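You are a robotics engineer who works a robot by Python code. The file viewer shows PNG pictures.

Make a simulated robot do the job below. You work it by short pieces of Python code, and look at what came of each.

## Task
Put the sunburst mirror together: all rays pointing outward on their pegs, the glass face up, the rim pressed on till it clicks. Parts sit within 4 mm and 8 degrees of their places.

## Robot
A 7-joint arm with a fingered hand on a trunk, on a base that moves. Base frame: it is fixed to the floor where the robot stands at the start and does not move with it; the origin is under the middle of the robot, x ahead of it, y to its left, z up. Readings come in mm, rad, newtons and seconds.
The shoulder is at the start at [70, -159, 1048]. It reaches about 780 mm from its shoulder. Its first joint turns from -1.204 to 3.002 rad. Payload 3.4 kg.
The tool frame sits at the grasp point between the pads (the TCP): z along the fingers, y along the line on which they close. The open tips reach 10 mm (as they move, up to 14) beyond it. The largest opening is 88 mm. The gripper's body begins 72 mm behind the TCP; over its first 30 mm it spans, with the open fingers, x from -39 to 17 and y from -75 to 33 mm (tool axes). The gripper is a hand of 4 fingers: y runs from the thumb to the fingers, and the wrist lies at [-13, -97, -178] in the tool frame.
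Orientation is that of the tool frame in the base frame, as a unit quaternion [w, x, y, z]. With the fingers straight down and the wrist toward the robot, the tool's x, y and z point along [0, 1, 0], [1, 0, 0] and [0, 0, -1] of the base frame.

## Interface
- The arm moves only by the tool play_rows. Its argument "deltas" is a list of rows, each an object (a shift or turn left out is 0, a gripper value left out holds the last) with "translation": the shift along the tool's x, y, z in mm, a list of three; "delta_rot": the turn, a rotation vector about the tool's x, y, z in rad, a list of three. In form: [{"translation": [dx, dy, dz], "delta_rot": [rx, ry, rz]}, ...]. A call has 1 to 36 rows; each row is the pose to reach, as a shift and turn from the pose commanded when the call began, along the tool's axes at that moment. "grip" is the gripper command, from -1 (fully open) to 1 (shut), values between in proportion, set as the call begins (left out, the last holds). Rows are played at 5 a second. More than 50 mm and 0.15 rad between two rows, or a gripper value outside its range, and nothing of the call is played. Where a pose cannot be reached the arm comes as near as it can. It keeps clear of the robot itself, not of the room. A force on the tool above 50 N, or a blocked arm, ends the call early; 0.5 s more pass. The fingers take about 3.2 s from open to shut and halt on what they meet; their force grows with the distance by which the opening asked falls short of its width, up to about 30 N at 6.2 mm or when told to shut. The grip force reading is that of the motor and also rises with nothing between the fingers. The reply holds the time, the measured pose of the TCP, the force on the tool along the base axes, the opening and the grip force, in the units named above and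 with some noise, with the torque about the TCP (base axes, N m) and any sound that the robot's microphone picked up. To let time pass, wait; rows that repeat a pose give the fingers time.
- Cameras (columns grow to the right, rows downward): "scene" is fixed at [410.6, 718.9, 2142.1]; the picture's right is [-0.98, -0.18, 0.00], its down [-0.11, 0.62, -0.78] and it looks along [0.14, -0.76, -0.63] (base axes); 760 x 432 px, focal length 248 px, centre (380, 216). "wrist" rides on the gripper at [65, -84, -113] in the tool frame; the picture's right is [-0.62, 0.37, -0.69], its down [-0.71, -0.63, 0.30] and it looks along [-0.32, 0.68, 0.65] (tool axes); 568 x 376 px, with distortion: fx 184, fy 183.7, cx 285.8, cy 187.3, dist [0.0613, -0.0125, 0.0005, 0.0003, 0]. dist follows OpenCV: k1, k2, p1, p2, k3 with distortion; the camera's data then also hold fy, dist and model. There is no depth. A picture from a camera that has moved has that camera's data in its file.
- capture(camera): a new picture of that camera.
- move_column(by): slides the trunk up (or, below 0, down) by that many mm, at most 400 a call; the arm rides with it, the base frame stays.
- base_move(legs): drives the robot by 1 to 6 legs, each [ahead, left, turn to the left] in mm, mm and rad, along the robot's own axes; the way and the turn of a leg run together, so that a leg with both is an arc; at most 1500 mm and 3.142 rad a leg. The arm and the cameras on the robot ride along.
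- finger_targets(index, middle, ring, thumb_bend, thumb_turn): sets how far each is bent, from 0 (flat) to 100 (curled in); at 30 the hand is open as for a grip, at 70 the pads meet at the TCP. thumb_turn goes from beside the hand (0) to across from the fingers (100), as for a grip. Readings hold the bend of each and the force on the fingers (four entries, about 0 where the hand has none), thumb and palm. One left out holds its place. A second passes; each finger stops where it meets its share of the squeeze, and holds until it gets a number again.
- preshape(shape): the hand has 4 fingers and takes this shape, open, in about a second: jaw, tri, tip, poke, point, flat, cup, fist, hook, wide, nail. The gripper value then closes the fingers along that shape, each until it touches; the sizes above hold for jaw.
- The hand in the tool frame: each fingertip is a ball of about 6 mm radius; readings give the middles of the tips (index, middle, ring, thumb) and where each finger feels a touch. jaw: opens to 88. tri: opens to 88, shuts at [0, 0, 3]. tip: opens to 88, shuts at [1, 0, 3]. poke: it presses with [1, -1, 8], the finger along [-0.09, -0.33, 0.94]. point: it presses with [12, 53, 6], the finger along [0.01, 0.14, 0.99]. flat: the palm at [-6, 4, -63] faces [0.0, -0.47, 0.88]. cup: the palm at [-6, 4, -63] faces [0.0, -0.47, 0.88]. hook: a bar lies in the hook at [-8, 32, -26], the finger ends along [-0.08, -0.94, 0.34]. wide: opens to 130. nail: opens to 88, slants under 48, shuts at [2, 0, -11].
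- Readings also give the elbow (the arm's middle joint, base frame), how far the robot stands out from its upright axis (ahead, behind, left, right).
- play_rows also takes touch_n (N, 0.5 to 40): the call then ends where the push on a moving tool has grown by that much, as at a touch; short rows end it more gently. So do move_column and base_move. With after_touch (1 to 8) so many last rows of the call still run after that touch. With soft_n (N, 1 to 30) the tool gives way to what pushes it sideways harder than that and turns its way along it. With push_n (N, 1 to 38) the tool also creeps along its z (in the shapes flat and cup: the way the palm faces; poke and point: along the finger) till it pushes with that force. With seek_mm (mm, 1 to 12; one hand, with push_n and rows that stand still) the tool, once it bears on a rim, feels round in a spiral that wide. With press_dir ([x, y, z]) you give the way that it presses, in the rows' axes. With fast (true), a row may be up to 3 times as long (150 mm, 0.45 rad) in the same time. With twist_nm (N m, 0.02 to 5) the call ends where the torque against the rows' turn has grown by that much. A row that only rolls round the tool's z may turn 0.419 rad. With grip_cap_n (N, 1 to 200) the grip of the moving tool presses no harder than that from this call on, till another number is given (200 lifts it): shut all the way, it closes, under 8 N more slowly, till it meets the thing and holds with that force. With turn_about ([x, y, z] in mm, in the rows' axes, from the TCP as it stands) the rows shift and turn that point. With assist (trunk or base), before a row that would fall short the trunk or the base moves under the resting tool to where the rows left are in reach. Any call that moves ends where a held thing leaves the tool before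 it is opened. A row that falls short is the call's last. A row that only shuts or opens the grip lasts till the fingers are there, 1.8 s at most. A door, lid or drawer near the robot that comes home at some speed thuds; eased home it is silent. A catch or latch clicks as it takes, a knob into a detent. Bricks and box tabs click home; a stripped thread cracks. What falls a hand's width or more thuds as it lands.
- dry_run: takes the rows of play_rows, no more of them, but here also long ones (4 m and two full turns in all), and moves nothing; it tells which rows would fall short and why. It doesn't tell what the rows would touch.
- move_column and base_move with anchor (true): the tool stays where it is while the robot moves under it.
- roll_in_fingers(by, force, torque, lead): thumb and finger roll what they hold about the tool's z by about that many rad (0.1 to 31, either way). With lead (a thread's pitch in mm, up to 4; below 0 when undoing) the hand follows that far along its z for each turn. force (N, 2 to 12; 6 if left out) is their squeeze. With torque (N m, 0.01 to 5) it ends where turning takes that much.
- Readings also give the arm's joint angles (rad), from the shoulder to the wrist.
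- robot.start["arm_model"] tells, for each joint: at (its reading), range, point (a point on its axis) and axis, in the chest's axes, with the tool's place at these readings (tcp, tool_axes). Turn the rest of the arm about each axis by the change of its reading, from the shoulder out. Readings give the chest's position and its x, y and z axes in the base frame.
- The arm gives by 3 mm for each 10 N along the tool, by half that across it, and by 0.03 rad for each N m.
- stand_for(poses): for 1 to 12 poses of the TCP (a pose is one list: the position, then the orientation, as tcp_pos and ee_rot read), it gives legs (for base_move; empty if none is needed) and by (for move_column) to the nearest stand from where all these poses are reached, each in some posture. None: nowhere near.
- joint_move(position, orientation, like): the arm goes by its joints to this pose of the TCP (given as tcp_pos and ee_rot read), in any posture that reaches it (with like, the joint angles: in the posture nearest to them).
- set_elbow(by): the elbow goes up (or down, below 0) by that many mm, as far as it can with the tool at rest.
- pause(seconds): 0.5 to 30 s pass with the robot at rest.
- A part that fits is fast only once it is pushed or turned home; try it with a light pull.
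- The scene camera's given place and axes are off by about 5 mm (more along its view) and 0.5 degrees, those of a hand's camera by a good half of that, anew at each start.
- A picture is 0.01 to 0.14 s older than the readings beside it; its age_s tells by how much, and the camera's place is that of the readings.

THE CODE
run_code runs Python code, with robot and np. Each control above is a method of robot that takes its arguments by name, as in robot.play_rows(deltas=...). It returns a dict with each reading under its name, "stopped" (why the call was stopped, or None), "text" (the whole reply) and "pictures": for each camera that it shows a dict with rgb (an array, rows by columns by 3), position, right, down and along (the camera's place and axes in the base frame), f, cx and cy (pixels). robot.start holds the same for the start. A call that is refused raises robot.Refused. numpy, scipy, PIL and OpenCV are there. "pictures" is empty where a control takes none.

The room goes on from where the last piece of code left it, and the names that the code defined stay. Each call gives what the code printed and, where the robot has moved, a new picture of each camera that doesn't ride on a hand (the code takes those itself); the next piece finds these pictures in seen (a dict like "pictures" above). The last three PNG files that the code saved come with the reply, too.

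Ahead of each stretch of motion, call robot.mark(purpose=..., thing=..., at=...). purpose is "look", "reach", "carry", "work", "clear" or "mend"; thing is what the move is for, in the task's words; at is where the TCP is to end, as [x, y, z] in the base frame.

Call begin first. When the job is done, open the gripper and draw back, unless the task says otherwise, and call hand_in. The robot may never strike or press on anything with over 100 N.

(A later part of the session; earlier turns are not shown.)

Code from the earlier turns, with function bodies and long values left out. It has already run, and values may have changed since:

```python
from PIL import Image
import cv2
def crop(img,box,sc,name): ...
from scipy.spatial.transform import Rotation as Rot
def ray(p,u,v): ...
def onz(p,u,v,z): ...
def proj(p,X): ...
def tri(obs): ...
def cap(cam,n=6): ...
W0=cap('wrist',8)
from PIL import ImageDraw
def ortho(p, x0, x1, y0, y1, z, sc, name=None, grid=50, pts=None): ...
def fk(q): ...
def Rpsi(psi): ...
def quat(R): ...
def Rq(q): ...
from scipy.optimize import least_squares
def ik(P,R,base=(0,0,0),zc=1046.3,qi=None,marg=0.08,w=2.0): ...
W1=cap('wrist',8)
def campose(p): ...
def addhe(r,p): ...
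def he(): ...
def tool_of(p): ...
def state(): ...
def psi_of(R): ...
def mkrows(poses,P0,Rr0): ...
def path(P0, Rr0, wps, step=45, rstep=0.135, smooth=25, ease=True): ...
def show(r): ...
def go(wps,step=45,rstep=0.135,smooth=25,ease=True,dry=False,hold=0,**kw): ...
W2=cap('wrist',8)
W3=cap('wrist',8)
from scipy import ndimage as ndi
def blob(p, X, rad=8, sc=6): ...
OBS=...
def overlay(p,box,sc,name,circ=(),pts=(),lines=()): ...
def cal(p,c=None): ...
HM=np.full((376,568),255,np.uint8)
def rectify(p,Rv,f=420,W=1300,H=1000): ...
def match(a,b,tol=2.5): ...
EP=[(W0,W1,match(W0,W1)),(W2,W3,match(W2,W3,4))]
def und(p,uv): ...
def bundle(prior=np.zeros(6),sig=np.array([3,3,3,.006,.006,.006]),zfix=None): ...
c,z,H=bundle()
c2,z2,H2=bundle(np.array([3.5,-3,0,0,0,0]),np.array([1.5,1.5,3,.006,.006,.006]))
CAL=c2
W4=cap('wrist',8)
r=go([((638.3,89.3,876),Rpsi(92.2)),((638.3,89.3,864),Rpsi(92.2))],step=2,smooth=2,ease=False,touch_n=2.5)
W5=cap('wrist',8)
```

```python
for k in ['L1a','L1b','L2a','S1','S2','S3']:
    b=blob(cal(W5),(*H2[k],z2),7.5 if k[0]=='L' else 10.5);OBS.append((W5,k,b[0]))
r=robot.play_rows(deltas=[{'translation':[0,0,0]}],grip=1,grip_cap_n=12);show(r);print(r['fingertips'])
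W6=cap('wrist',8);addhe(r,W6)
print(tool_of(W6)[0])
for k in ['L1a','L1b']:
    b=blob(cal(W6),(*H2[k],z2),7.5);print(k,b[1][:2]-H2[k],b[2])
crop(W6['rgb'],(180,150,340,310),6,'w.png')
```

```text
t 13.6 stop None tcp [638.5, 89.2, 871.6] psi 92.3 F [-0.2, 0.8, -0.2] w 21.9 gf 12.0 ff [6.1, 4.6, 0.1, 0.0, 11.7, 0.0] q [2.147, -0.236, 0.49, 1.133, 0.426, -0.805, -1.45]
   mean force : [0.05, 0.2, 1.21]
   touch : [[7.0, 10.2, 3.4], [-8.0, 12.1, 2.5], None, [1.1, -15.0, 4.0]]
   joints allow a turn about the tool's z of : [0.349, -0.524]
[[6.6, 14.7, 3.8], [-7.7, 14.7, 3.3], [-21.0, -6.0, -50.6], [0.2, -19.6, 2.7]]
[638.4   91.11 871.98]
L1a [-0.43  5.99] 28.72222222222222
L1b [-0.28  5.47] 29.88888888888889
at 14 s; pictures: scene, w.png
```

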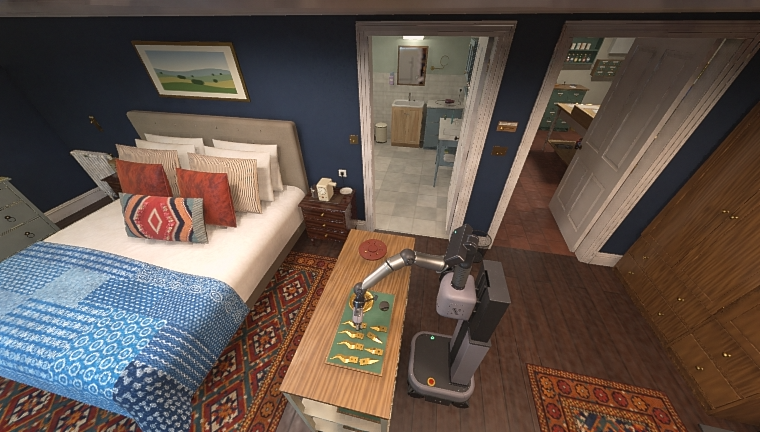

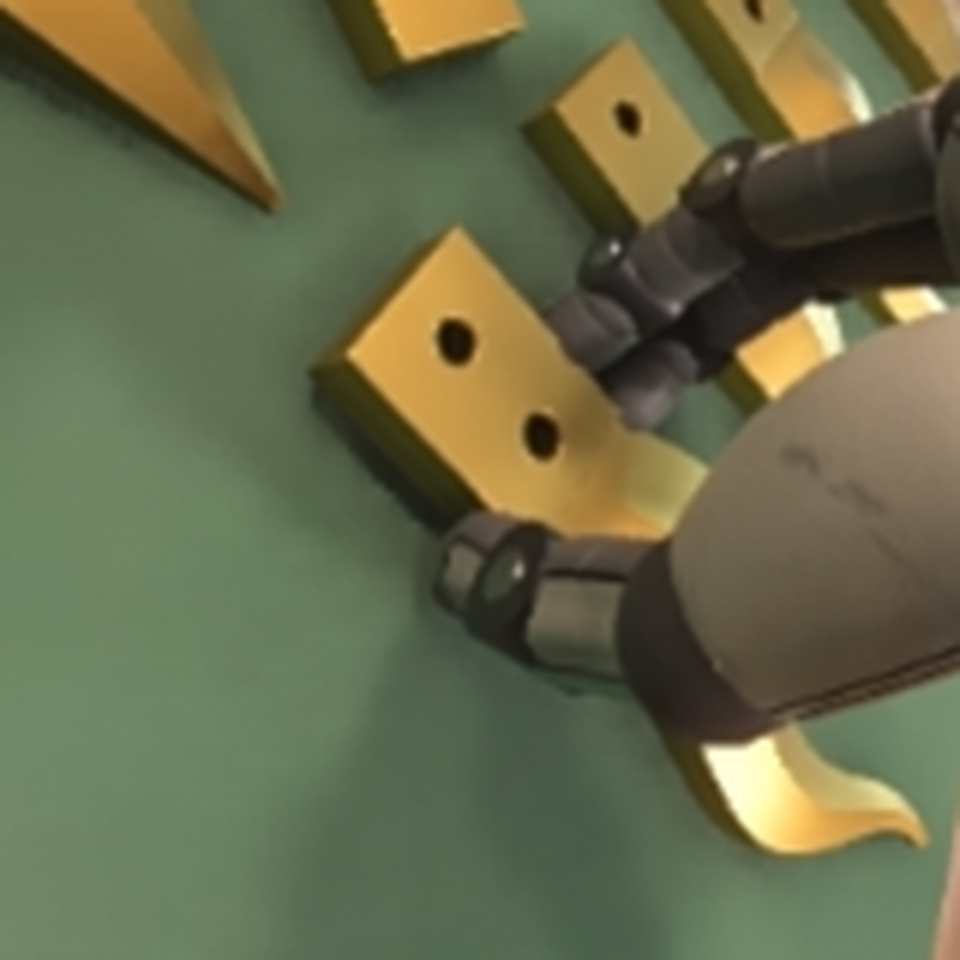

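```python
def samp(img,uv):
    return np.stack([ndi.map_coordinates(img[...,c],[uv[...,1],uv[...,0]],order=3,prefilter=False,mode='nearest') for c in range(3)],-1)
def spl(p):
    raw=p.get('raw',p)
    if 'spl' not in raw: raw['spl']=np.stack([ndi.spline_filter(raw['rgb'][...,c].astype(float)) for c in range(3)],-1)
    return raw['spl']
def seg(a,b,n,m=0.1):
    t=np.linspace(m,1-m,n)[:,None];a=np.array(a,float);b=np.array(b,float);return a+(b-a)*t,np.tile((b-a)/np.linalg.norm(b-a),(n,1))
def arc(c,rad,n,a0=0,a1=360):
    t=np.radians(np.linspace(a0,a1,n,endpoint=(a1-a0<360)));return np.array(c,float)+rad*np.stack([np.cos(t),np.sin(t),0*t],1),np.stack([-np.sin(t),np.cos(t),0*t],1)
def cat(L): return np.vstack([l[0] for l in L]),np.vstack([l[1] for l in L])
def edges(p,X,T,rng):
    uv=proj(p,X);t=proj(p,X+.1*T)-uv;t/=np.linalg.norm(t,axis=1)[:,None];n=np.stack([-t[:,1],t[:,0]],1)
    d=np.arange(-rng,rng+.01,.05)
    im=spl(p);q=uv[:,None]+d[None,:,None]*n[:,None]
    g=np.linalg.norm(samp(im,q+.5*n[:,None])-samp(im,q-.5*n[:,None]),axis=-1)
    i=g.argmax(1);ok=(i>0)&(i<len(d)-1)&(g.max(1)>7)&(uv[:,0]>2)&(uv[:,0]<565)&(uv[:,1]>2)&(uv[:,1]<373)
    return uv+d[i][:,None]*n,n,ok
def efit(ps,model,x0,sig=None,rngs=(3,2,1.2,1,1),masks=None,extra=None,verbose=True):
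    # model(x,i)->(X,T) in world for picture i
    x=np.array(x0,float);x0=x.copy()
    for rng in rngs:
        E=[]
        for i,p in enumerate(ps):
            e,n,ok=edges(p,*model(x,i),rng)
            if masks is not None and masks[i] is not None:
                ok&=masks[i][np.clip(e[:,1].round().astype(int),0,375),np.clip(e[:,0].round().astype(int),0,567)]>0
            E.append((e,n,ok))
        def f(x):
            res=[]
            for i,p in enumerate(ps):
                e,n,ok=E[i];v=np.sum((proj(p,model(x,i)[0])-e)*n,1)[ok]/.25;res.append(np.sign(v)*np.sqrt(np.log1p(v*v)))
            if sig is not None: res.append((x-x0)/sig)
            if extra is not None: res.append(extra(x))
            return np.concatenate(res)
        so=least_squares(f,x,x_scale='jac');x=so.x
    N=sum(e[2].sum() for e in E);sd=np.sqrt(np.diag(np.linalg.pinv(so.jac.T@so.jac)))
    if verbose: print('n',N,'med px %.2f'%(np.median(np.abs(so.fun[:N]))*.25),'x',x,'sd',sd)
    return x,E
def Rz(d): return Rot.from_euler('z',d,degrees=True).as_matrix()
def tf(m,P,R): return m[0]@R.T+P,m[1]@R.T
def drawpts(p,X,name,sc=8,pad=25,box=None):
    uv=proj(p,X)
    if box is None: box=(max(0,int(uv[:,0].min()-pad)),max(0,int(uv[:,1].min()-pad)),min(568,int(uv[:,0].max()+pad)),min(376,int(uv[:,1].max()+pad)))
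    im=Image.fromarray(p['rgb']).crop(box);im=im.resize((im.width*sc,im.height*sc),Image.BICUBIC);d=ImageDraw.Draw(im)
    for u,v in uv:
        a,b=(u+.5-box[0])*sc,(v+.5-box[1])*sc;d.ellipse([a-1.3,b-1.3,a+1.3,b+1.3],fill=(0,255,255))
    im.save(name);return im
# ray frame: origin midway between the holes on the top face, x to the tip
def mlong(w=13,e=19.5,th=8,hr=3.1,side=-1,end=True):
    L=[seg((-e,-w,0),(17,-w,0),24,.04),seg((-e,w,0),(17,w,0),24,.04),seg((-e,-w,0),(-e,w,0),18),seg((-e,side*w,-th),(17,side*w,-th),16,.05),arc((-9,0,0),hr,16),arc((9,0,0),hr,16)]
    if end: L+=[seg((-e,-w,-th),(-e,w,-th),10),seg((-e,w,0),(-e,w,-th),0)]
    return cat(L)
for W in (W3,W4,W5):
    p=cal(W)
    x,E=efit([p],lambda x,i:tf(mlong(x[4],x[5],x[6],x[7],end=False),x[:3],Rz(x[3])),[630.3,89.3,868.7,2.2,13.1,19.6,8,3.1],sig=np.array([9,9,9,9,2,2,3,1.]))
drawpts(p,tf(mlong(*x[4:8]),x[:3],Rz(x[3]))[0],'a.png',10)
```

```text
n 114 med px 0.05 x [630.18  89.11 869.02   2.03  13.11  19.24   9.36   3.1 ] sd [0.4  0.59 1.07 0.16 0.1  0.17 0.19 0.05]
n 111 med px 0.05 x [629.76  88.55 870.03   1.91  13.1   19.12   9.33   3.13] sd [0.31 0.52 0.81 0.16 0.09 0.14 0.18 0.05]
n 114 med px 0.06 x [629.95  88.75 871.05   2.05  13.06  19.05   9.2    3.1 ] sd [0.34 0.54 0.78 0.15 0.1  0.15 0.14 0.05]
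at 14 s; pictures: a.png
```

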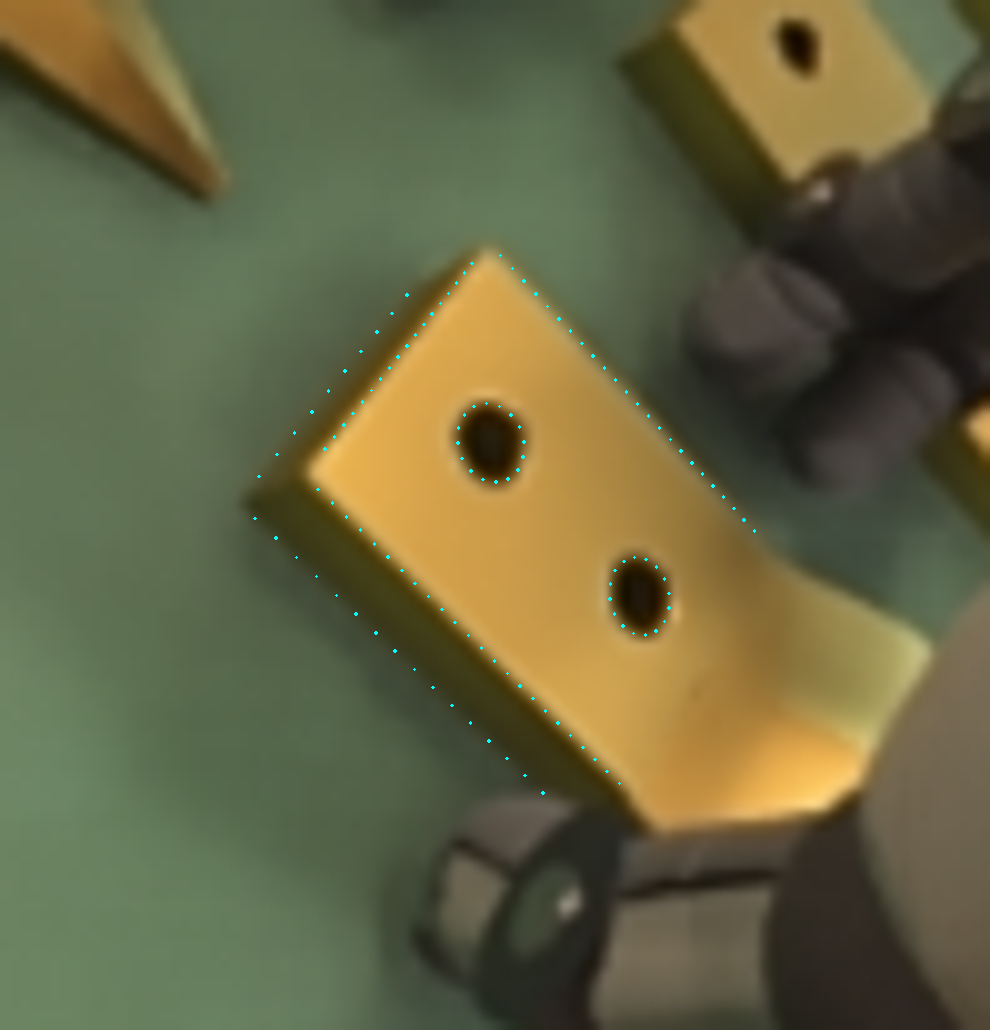

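```python
def Rrpy(x): return Rot.from_euler('ZYX',[x[0],x[1],x[2]],degrees=True).as_matrix()  # yaw, pitch, roll
def mlongA(w=13.08,e=19.1,th=9.2,hr=3.1):
    return cat([seg((-e,-w,0),(5,-w,0),18,.05),seg((-e,w,0),(17,w,0),24,.04),seg((-e,-w,0),(-e,w,0),18),seg((-e,-w,-th),(4,-w,-th),14,.06),arc((-9,0,0),hr,16),arc((9,0,0),hr,16),seg((-e,-w,-th),(-e,4,-th),8)])
ML=mlongA()
p=cal(W5);x,E=efit([p],lambda x,i:tf(ML,x[:3],Rrpy(x[3:6])),[630,89,871,2,0,0])
p=cal(W6);x,E=efit([p],lambda x,i:tf(ML,x[:3],Rrpy(x[3:6])),[629,93,871,1,0,0])
drawpts(p,tf(ML,x[:3],Rrpy(x[3:6]))[0],'a.png',10)
P,R=tool_of(W6);print(R.T@(x[:3]-P), Rot.from_matrix(R@Rpsi(0).T).as_euler('ZYX',degrees=True))
INH=(R.T@(x[:3]-P),R.T@Rrpy(x[3:6]))
```

```text
n 112 med px 0.05 x [630.2   89.12 870.54   1.84  -0.7    0.06] sd [0.11 0.2  0.3  0.28 0.43 0.31]
n 110 med px 0.05 x [629.28  93.79 870.36   0.07  -0.15   0.02] sd [0.12 0.23 0.33 0.31 0.46 0.32]
[9.01 3.05 1.59] [92.34 -0.04 -0.21]
at 14 s; pictures: a.png
```

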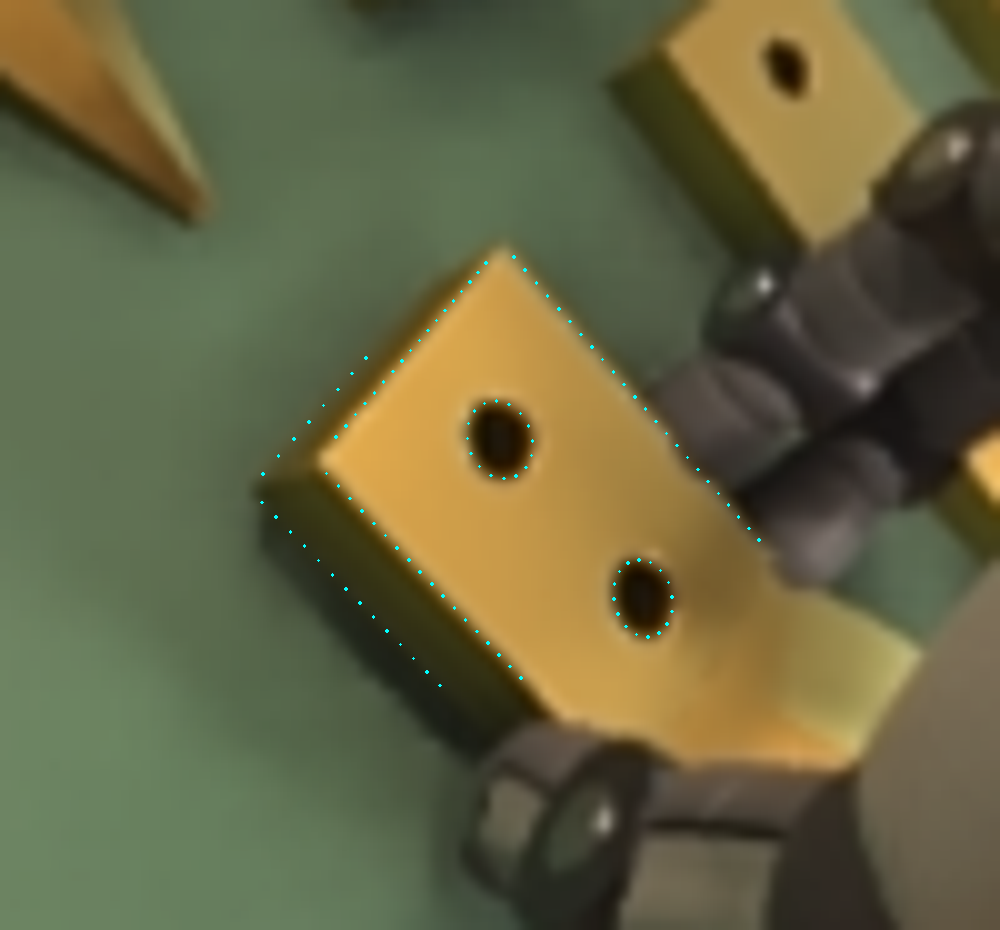

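```python
def bundle2(tprior,tsig):
    keys=sorted({k for _,k,_ in OBS});pics=[]
    for p in [o[0] for o in OBS]+[e[0] for e in EP]+[e[1] for e in EP]:
        if not any(p is q for q in pics): pics.append(p)
    idx={id(p):i for i,p in enumerate(pics)};n0=7+2*len(keys);Rtc=he()[1]
    ob=[(p,k,und(p,uv)[0]) for p,k,uv in OBS]
    ep=[(a,b,und(a,[m[0] for m in M]),und(b,[m[1] for m in M])) for a,b,M in EP]
    def f(x):
        c=x[:6];z=x[6];N=x[n0:].reshape(-1,6);res=list((Rtc@c[:3]-tprior)/tsig)+list(c[3:]/.006)+list((N/[.7,.7,.7,.002,.002,.002]).ravel());cc=[]
        for p,n in zip(pics,N):
            o,Rc=campose(cal(p,c));cc.append((o+n[:3],cv2.Rodrigues(n[3:])[0]@Rc))
        for p,k,d in ob:
            o,Rc=cc[idx[id(p)]];i=keys.index(k);v=Rc.T@(np.r_[x[7+2*i:9+2*i],z]-o);res+=list((v[:2]/v[2]-d[:2]/d[2])*184/.12)
        for a,b,da,db in ep:
            o1,R1=cc[idx[id(a)]];o2,R2=cc[idx[id(b)]];n=np.cross(o2-o1,da@R1.T);n/=np.linalg.norm(n,axis=1)[:,None];e=np.sum(n*(db@R2.T),1)*184/.3
            res+=list(np.sign(e)*np.sqrt(np.log1p(e*e)))
        return np.array(res)
    x0=np.r_[CAL,870,np.ravel([[onz(cal(p),*uv,870)[:2] for p,kk,uv in OBS if kk==k][0] for k in keys]),np.zeros(6*len(pics))]
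    so=least_squares(f,x0,x_scale='jac');sd=np.sqrt(np.diag(np.linalg.inv(so.jac.T@so.jac)))
    print('t tool',Rtc@so.x[:3],'rot deg',np.degrees(so.x[3:6]),'+-',np.degrees(sd[3:6]),'z %.2f +- %.2f'%(so.x[6],sd[6]))
    print(so.x[n0:].reshape(-1,6)*[1,1,1,57,57,57])
    return so.x[:6],so.x[6],{k:so.x[7+2*i:9+2*i] for i,k in enumerate(keys)}
CAL,ZT,H=bundle2(np.array([-.7,2.9,-.5]),np.array([1.5,.7,1.]));print(H)
def mplate(R1=97,ro=36,ri=30,h=7):
    return cat([arc((0,0,0),R1,120),arc((0,0,h),ro,24,110,250),arc((0,0,h),ri,24,-60,60),arc((0,0,0),ro,20,125,235)])
ps=[cal(W0),cal(W1)]
x,E=efit(ps,lambda x,i:tf(mplate(*x[3:7]),x[:3],np.eye(3)),[691,-470,862,99,36.5,30,7],rngs=(3,2,1.5,1,1))
drawpts(ps[1],tf(mplate(*x[3:7]),x[:3],np.eye(3))[0],'a.png',9,8)
```

```text
t tool [-0.91  3.11 -0.5 ] rot deg [-0.33  0.13  0.04] +- [0.19 0.15 0.22] z 869.84 +- 1.40
[[ 0.49 -0.21 -0.18  0.03 -0.04 -0.01]
 [ 0.04  0.09  0.78 -0.07  0.01 -0.01]
 [-0.08  0.38 -0.09 -0.   -0.03  0.  ]
 [-0.45 -0.26 -0.5   0.    0.04 -0.02]
 [ 0.04  0.07  0.26 -0.02 -0.06  0.05]
 [-0.04 -0.07 -0.26  0.01  0.05 -0.04]]
{'L1a': array([617.95,  82.85]), 'L1b': array([635.93,  83.28]), 'L2a': array([618.78, 141.82]), 'L3a': array([608.41, 194.9 ]), 'L3b': array([626.16, 194.05]), 'L4a': array([620.28, 257.05]), 'L4b': array([638.22, 257.74]), 'S1': array([516.73,  84.71]), 'S2': array([573.97, 130.35]), 'S3': array([518.44, 200.92]), 'S4': array([579.86, 257.19])}
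n 366 med px 0.14 x [ 699.13 -473.39  854.92  101.74   36.06   31.79    9.71] sd [0.34 0.08 0.31 0.12 0.14 0.26 0.21]
at 14 s; pictures: a.png
```

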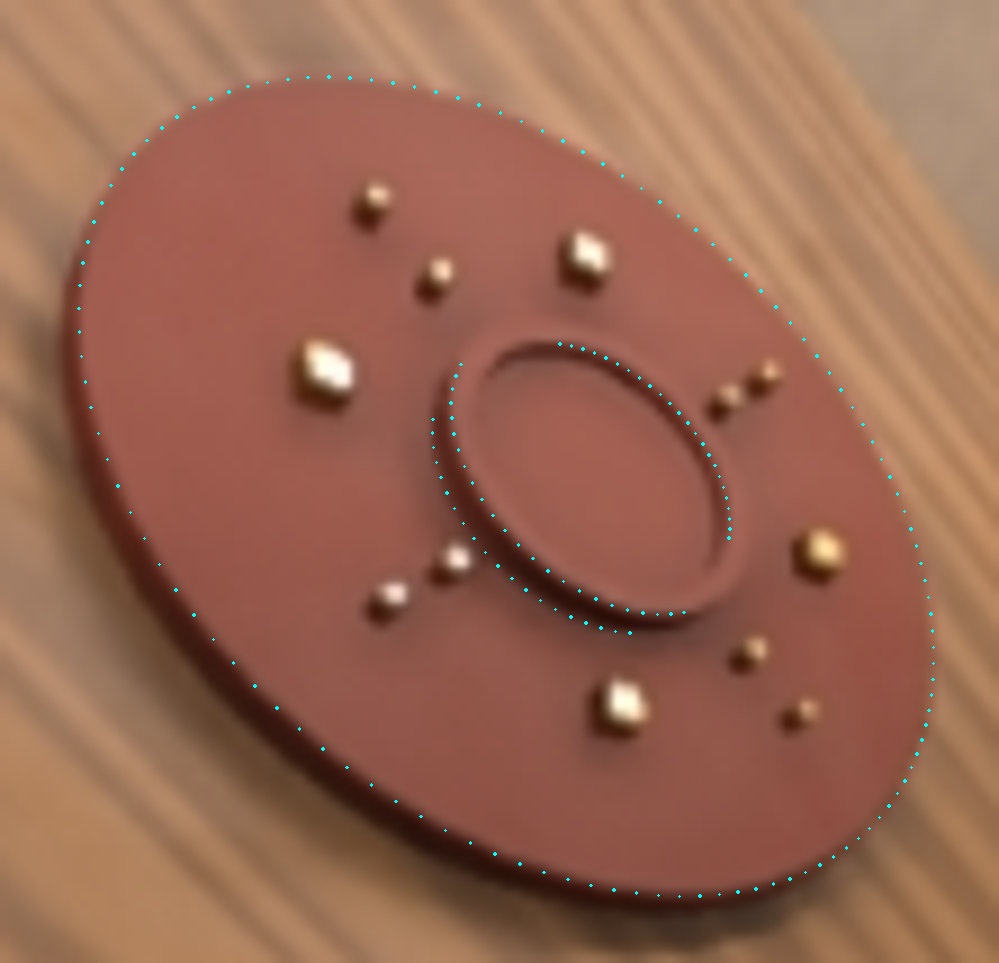

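```python
wps=[((638.5,89,915),Rpsi(92)),((645,20,940),Rpsi(82)),((690,-480,940),Rpsi(6)),((695,-540,900),Rpsi(0.3))]
d=go(wps,dry=True)
if 'every row' in d['text']:
    robot.mark(purpose='carry',thing='first long ray',at=[695,-540,870])
    r=go(wps);print(r['fingertips'])
    W7=cap('wrist',8);addhe(r,W7);print(tool_of(W7)[0])
    crop(W7['rgb'],(0,0,568,376),2.5,'w.png')
```

```text
17 every row is in reach
fingertips at the last pose, as now bent (base frame): [[707.0, -536.0, 900.0], [707.0, -550.0, 900.0], [686.0, -564.0, 954.0], [673.0, -543.0, 901.0]]
t 18.3 stop None tcp [692.4, -541.6, 903.5] psi 0.1 F [0.3, -1.0, -0.2] w 22.0 gf 11.7 ff [5.3, 4.7, 0.0, 0.1, 10.2, 0.0] q [2.368, 0.553, -0.391, 1.148, 0.531, -0.627, -1.051]
   touch : [[7.1, 11.4, 3.2], [-7.9, 12.8, 3.2], None, [0.5, -15.2, 2.4]]
   joints allow a turn about the tool's z of : [1.92, -0.698]
[[6.6, 14.7, 3.8], [-7.7, 14.7, 3.3], [-20.9, -3.7, -55.1], [0.2, -19.6, 2.7]]
[ 692.09 -541.72  903.83]
at 18 s; pictures: scene, w.png
```

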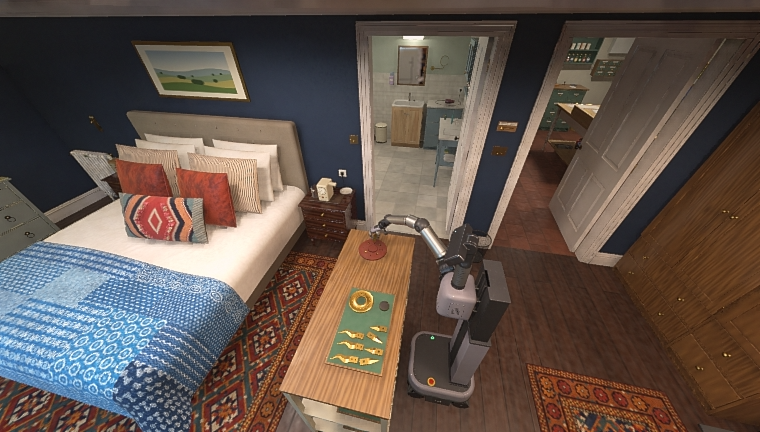

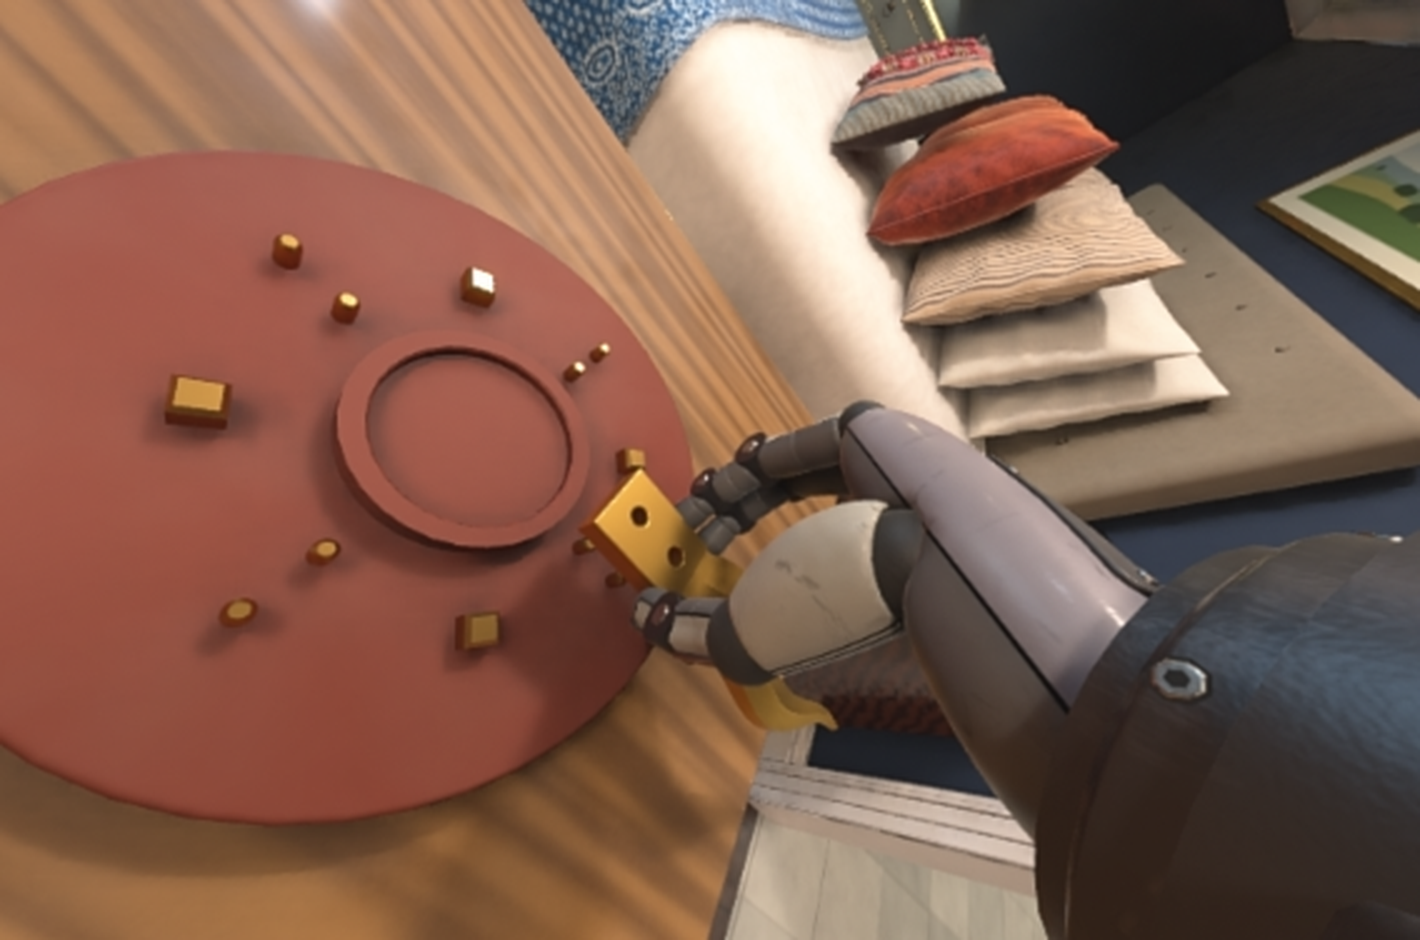

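```python
p=cal(W7)
ortho(p,590,800,-575,-365,868,5,'a.png',20)
crop(W7['rgb'],(55,80,260,275),5.5,'b.png')
```

```text
at 18 s; pictures: a.png, b.png
```

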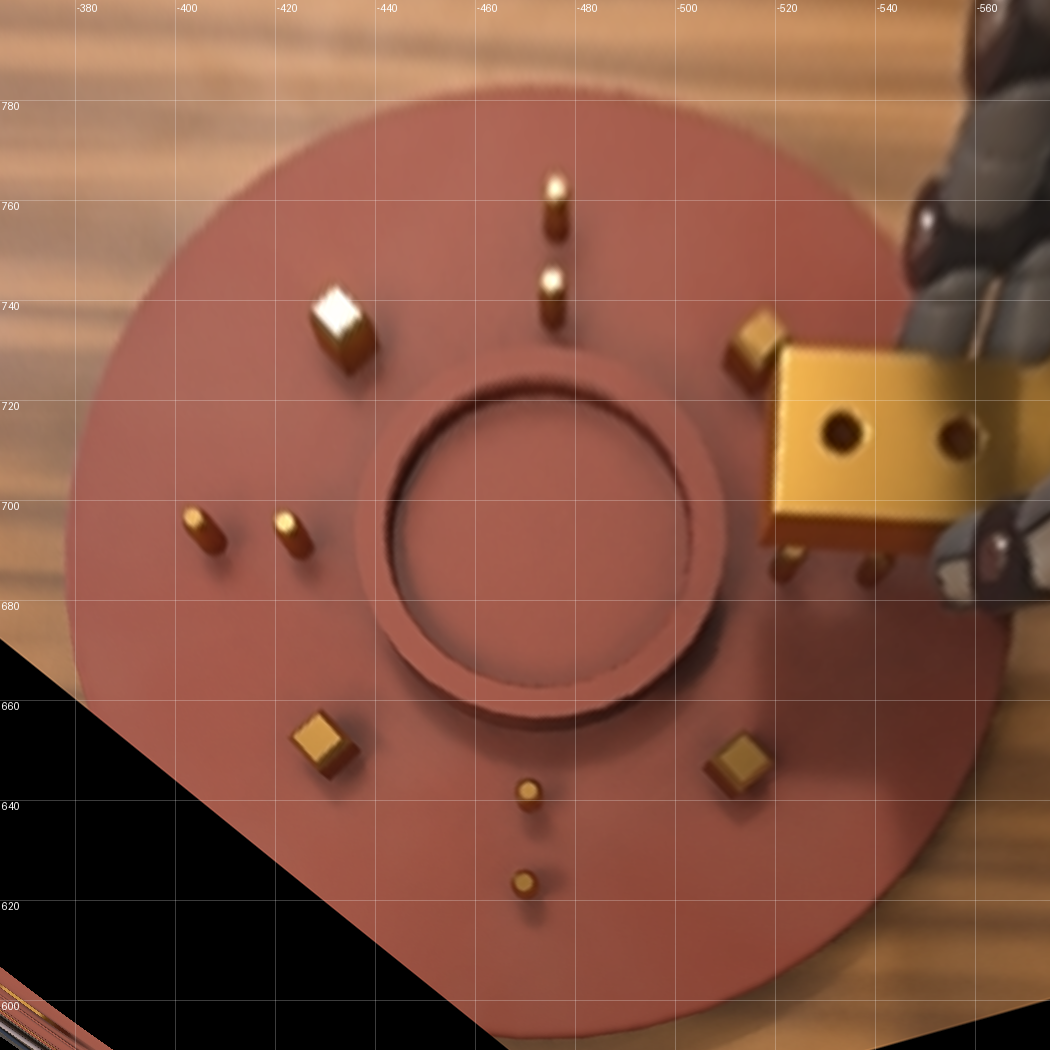

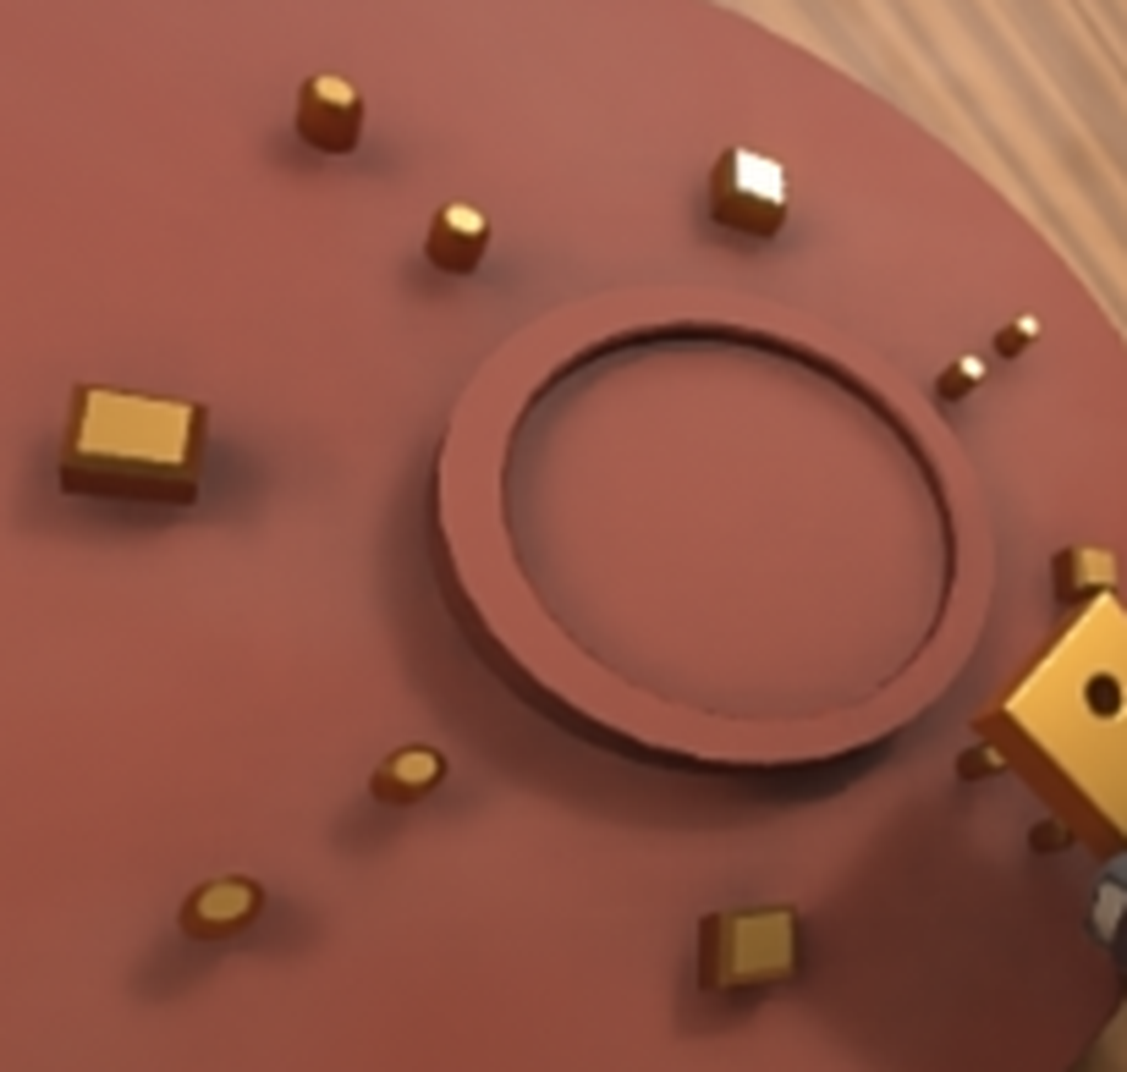

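```python
# plate frame: origin at centre at peg-top height, x along a peg pair
def mpegs(k,r1=50,rs=59,rt=1.75,hs=3.65):
    if k%2==0: m=cat([arc((r1,0,0),rt,12),arc((r1+18,0,0),rt,12)])
    else:
        c=[(rs-hs,-hs,0),(rs+hs,-hs,0),(rs+hs,hs,0),(rs-hs,hs,0)];m=cat([seg(c[i],c[(i+1)%4],5,.2) for i in range(4)])
    return tf(m,np.zeros(3),Rz(45*k))
def mpl(ks,g,camaz):
    r1,rs,rt,hs,ri,ro,hr,R1,dp=g
    return cat([mpegs(k,r1,rs,rt,hs) for k in ks]+[arc((0,0,hr),ri,40,camaz+180-75,camaz+180+75),arc((0,0,hr),ro,24,camaz-45,camaz+45),arc((0,0,-dp),R1,120)])
HM2=np.full((376,568),255,np.uint8)
cv2.fillPoly(HM2,[np.array([[228,210],[255,183],[285,170],[350,152],[470,205],[568,205],[568,376],[400,376],[340,300],[290,295],[250,262]])],0)
p=cal(W7)
G0=[50,59,1.75,3.65,30,36,1,100,7]
ks=[0,1,2,3,4,5]
x,E=efit([p],lambda x,i:tf(mpl(ks,x[6:],182),x[:3],Rrpy(x[3:6])),[691.7,-473,870.5,-2.6,0,0]+G0,masks=[HM2],rngs=(3,2.5,2,1.5,1,1))
drawpts(p,tf(mpl(ks,x[6:],182),x[:3],Rrpy(x[3:6]))[0],'a.png',4,8)
xp=x.copy()
P,R=tool_of(W7)
P6,R6=tool_of(W6)
x6,E=efit([cal(W6)],lambda x,i:tf(ML,x[:3],Rrpy(x[3:6])),[626,89,871,0,0,0]);INH=(R6.T@(x6[:3]-P6),R6.T@Rrpy(x6[3:6]));print(INH[0])
xr,E=efit([p],lambda x,i:tf(ML,x[:3],Rrpy(x[3:6])),np.r_[P+R@INH[0],Rot.from_matrix(R@INH[1]).as_euler('ZYX',degrees=True)]);print(R.T@(xr[:3]-P))
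drawpts(p,tf(ML,xr[:3],Rrpy(xr[3:6]))[0],'b.png',10)
```

```text
n 267 med px 0.13 x [ 691.42 -473.08  870.97   -2.69    0.1     0.2    50.15   59.1     1.67    3.34   29.76   35.89    0.44   99.33    9.45] sd [0.28 0.03 0.5  0.03 0.06 0.05 0.21 0.2  0.02 0.03 0.24 0.16 0.36 0.34 0.16]
n 110 med px 0.05 x [626.5   87.85 870.42  -0.58   0.13  -0.12] sd [0.12 0.23 0.33 0.31 0.46 0.32]
[12.02 -2.83  1.46]
n 106 med px 0.05 x [ 689.58 -529.58  901.96  -93.33    0.24   -1.77] sd [0.23 0.14 0.35 0.31 0.48 0.31]
[12.15 -2.48  1.83]
at 18 s; pictures: a.png, b.png
```

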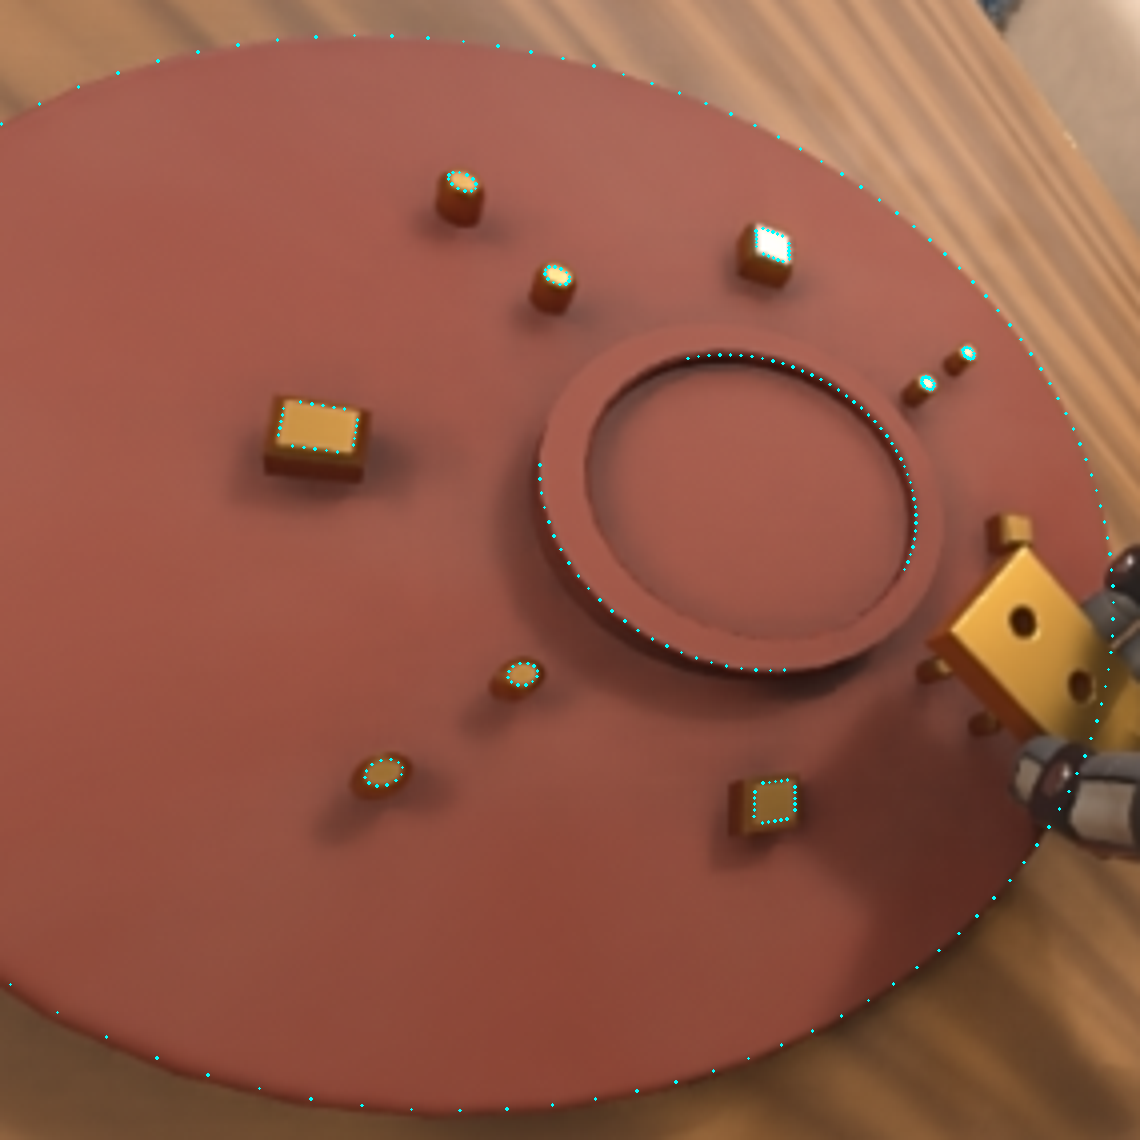

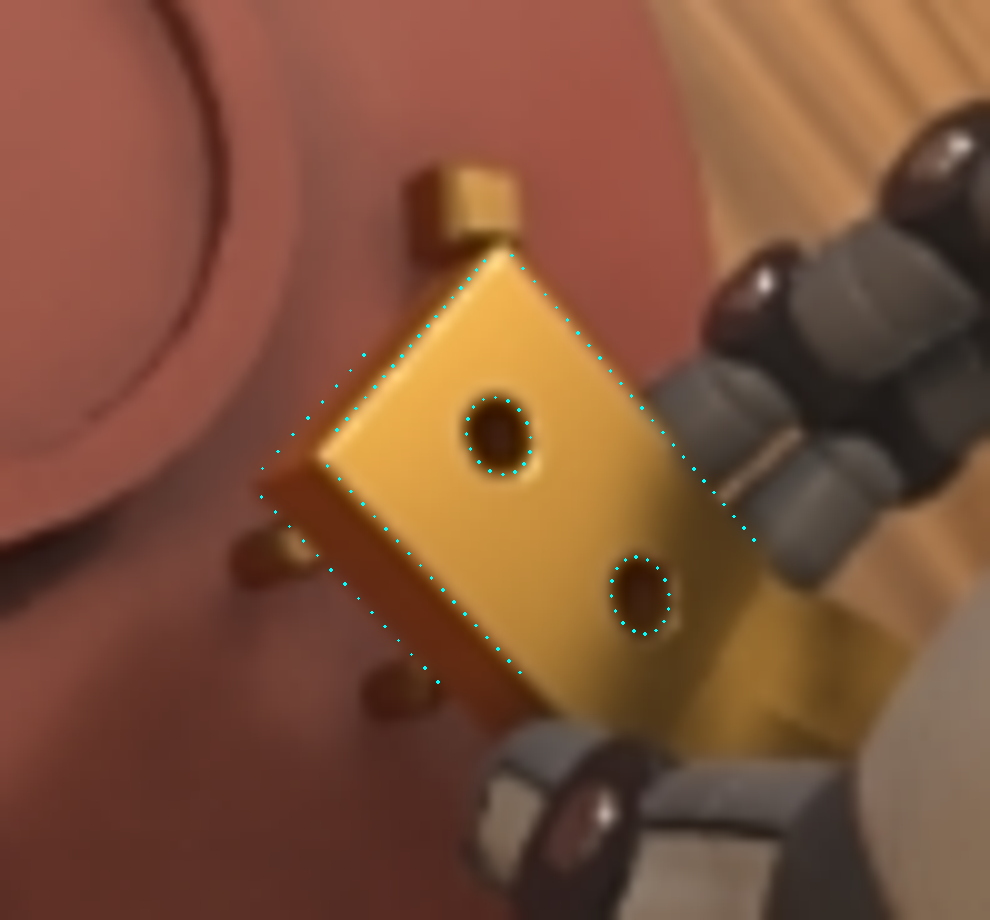

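```python
G=[50,59,1.67,3.34,29.7,35.8,0.3,99.1,9.3]
PL=xp[:6].copy()
def eul(R): return Rot.from_matrix(R).as_euler('ZYX',degrees=True)
def fitplate(p,ks,mask=None,rngs=(3,2,1.5,1,1)):
    global PL
    d=p['position']-PL[:3];az=np.degrees(np.arctan2(d[1],d[0]))-PL[3];m=mpl(ks,G,az)
    x,E=efit([p],lambda x,i:tf(m,x[:3],Rrpy(x[3:6])),np.r_[PL[:4],0,0],sig=np.array([5,5,5,5,.3,.3]),masks=[HM2 if mask is None else mask],rngs=rngs)
    PL=x;return x,tf(m,x[:3],Rrpy(x[3:6]))[0][E[0][2]]
def fitheld(W,M,rngs=(2,1.5,1,1),upd=True):
    global INH
    P,R=tool_of(W);p=cal(W)
    x,E=efit([p],lambda x,i:tf(M,x[:3],Rrpy(x[3:6])),np.r_[P+R@INH[0],eul(R@INH[1])],rngs=rngs)
    print('   in hand',R.T@(x[:3]-P),'yaw rel',(x[3]-psi_of(R)+180)%360-180)
    if upd: INH=(R.T@(x[:3]-P),R.T@Rrpy(x[3:6]))
    return x,tf(M,x[:3],Rrpy(x[3:6]))[0][E[0][2]]
def slot(k): 
    a=PL[3]+45*k;return PL[:3]+Rrpy(PL[3:6])@Rz(45*k)@[59,0,0],a
def aim(W,xr,k,h):
    # tool pose that puts the held ray's top h above the peg tops of slot k
    P,R=tool_of(W);S,a=slot(k);dy=(a-xr[3]+180)%360-180
    print('   offset to slot',S-xr[:3],'yaw %.2f'%dy)
    Q=Rz(dy);return S+[0,0,h]+Q@(P-xr[:3]),Q@R
fitplate(cal(W7),ks)
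xr[:3]+=[-.15,0,.15];xr[3]+=.25
robot.mark(purpose='carry',thing='first long ray',at=[691,-544,872])
r=go([aim(W7,xr,6,12.5)],step=10)
W8=cap('wrist',8);addhe(r,W8)
x,Xp=fitplate(cal(W8),ks);xr,Xr=fitheld(W8,ML);print(aim(W8,xr,6,0)[0])
drawpts(cal(W8),np.vstack([Xp,Xr]),'a.png',4,8)
```

```text
n 264 med px 0.13 x [ 691.26 -473.09  871.28   -2.7     0.13    0.15] sd [0.02 0.02 0.05 0.02 0.04 0.04]
   offset to slot [ -0.95  -2.45 -30.99] yaw 0.38
t 19.2 stop None tcp [690.6, -544.5, 885.6] psi 0.1 F [0.2, 1.0, 0.3] w 22.0 gf 12.3 ff [5.3, 4.7, 0.1, 0.1, 10.2, 0.0] q [2.339, 0.583, -0.363, 1.152, 0.532, -0.593, -1.079]
   touch : [[7.5, 12.2, 3.5], [-8.3, 12.5, 2.1], None, [-0.5, -14.3, 1.9]]
   joints allow a turn about the tool's z of : [1.92, -0.698]
n 249 med px 0.14 x [ 692.83 -473.84  870.76   -2.65    0.08    0.1 ] sd [0.02 0.02 0.04 0.02 0.03 0.04]
n 107 med px 0.06 x [ 689.44 -532.44  883.7   -93.03    0.54   -2.04] sd [0.22 0.13 0.33 0.3  0.47 0.3 ]
   in hand [12.33 -2.68  1.33] yaw rel -93.21233248023009
   offset to slot [  0.67  -0.34 -13.05] yaw 0.38
[ 692.92 -545.08  872.04]
at 19 s; pictures: scene, a.png
```

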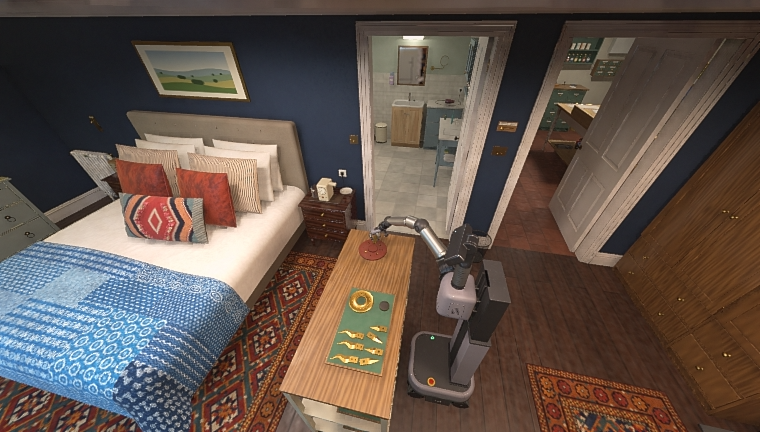

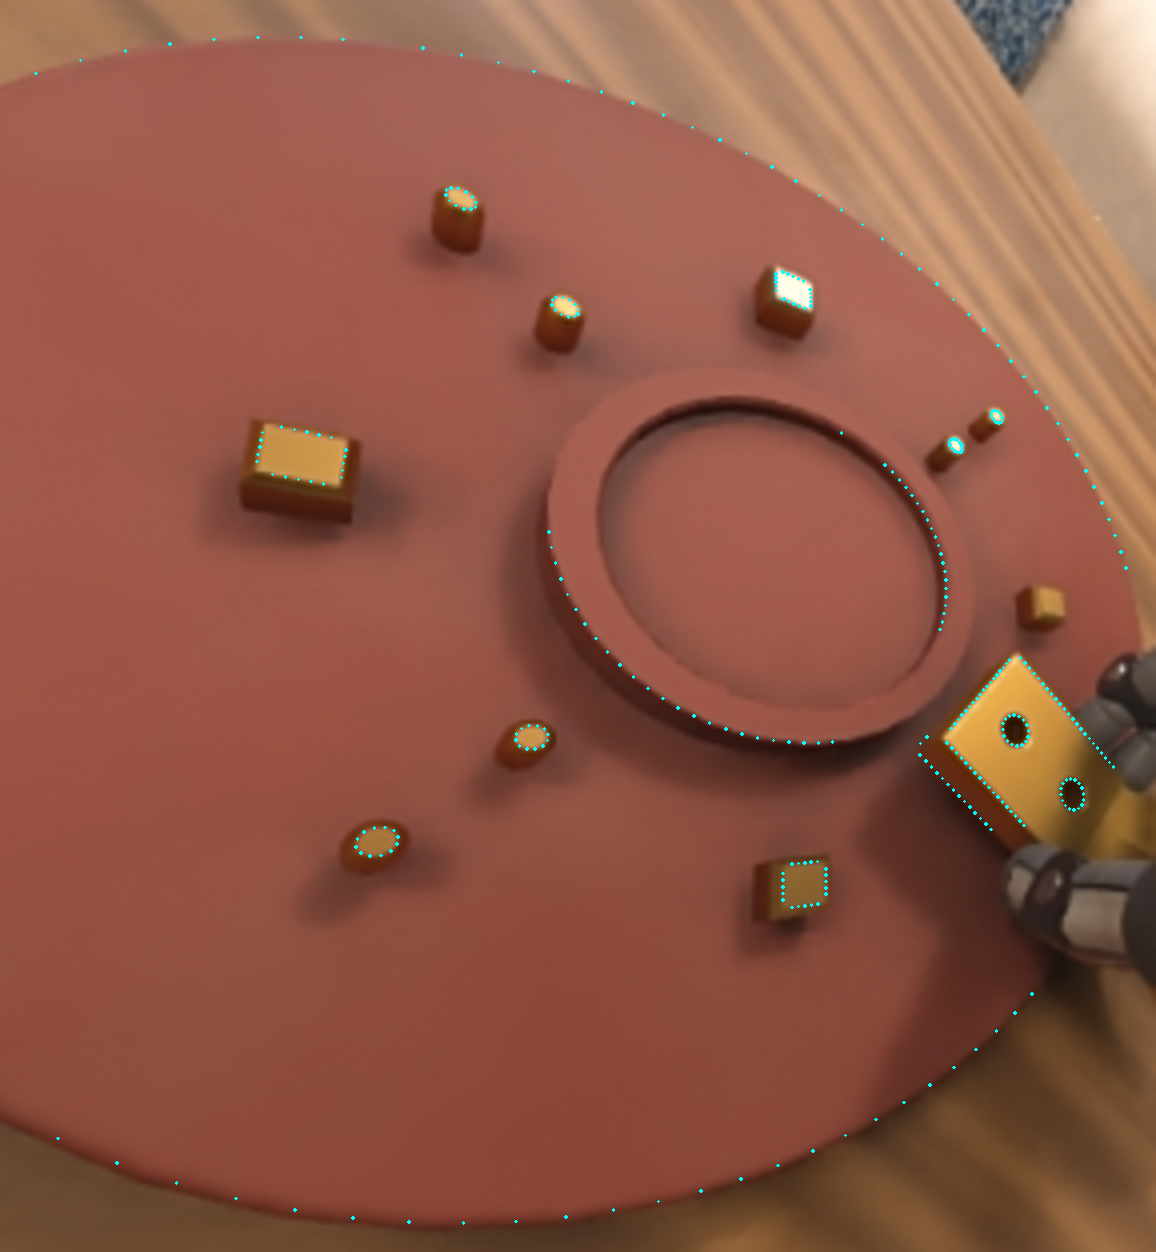

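```python
r=go([aim(W8,xr,6,11),aim(W8,xr,6,-0.5)],step=2,smooth=0,ease=False,touch_n=4)
W9=cap('wrist',8);addhe(r,W9)
x,Xp=fitplate(cal(W9),ks);xr,Xr=fitheld(W9,ML);print(aim(W9,xr,6,0)[0])
crop(W9['rgb'],(170,130,350,310),6,'w.png')
```

```text
offset to slot [  0.67  -0.34 -13.05] yaw 0.38
   offset to slot [  0.67  -0.34 -13.05] yaw 0.38
t 20.9 stop None tcp [692.3, -544.8, 874.7] psi 0.5 F [-0.1, -0.2, 2.7] w 21.8 gf 12.3 ff [8.1, 5.0, 0.1, 0.1, 11.3, 0.0] q [2.309, 0.604, -0.337, 1.138, 0.532, -0.581, -1.1]
   touch : [[8.2, 13.2, 4.3], [-7.7, 12.3, 2.7], None, [0.7, -15.0, 2.7]]
   joints allow a turn about the tool's z of : [1.92, -0.524]
n 252 med px 0.14 x [ 692.18 -474.72  870.7    -2.71    0.02    0.04] sd [0.02 0.02 0.04 0.02 0.03 0.03]
n 97 med px 0.05 x [ 690.15 -534.17  871.59  -93.09    0.51   -1.31] sd [0.31 0.18 0.45 0.32 0.52 0.36]
   in hand [12.05 -2.06  2.12] yaw rel -93.73924825399908
   offset to slot [-0.75  0.52 -0.93] yaw 0.38
[ 691.69 -545.65  872.84]
at 21 s; pictures: scene, w.png
```

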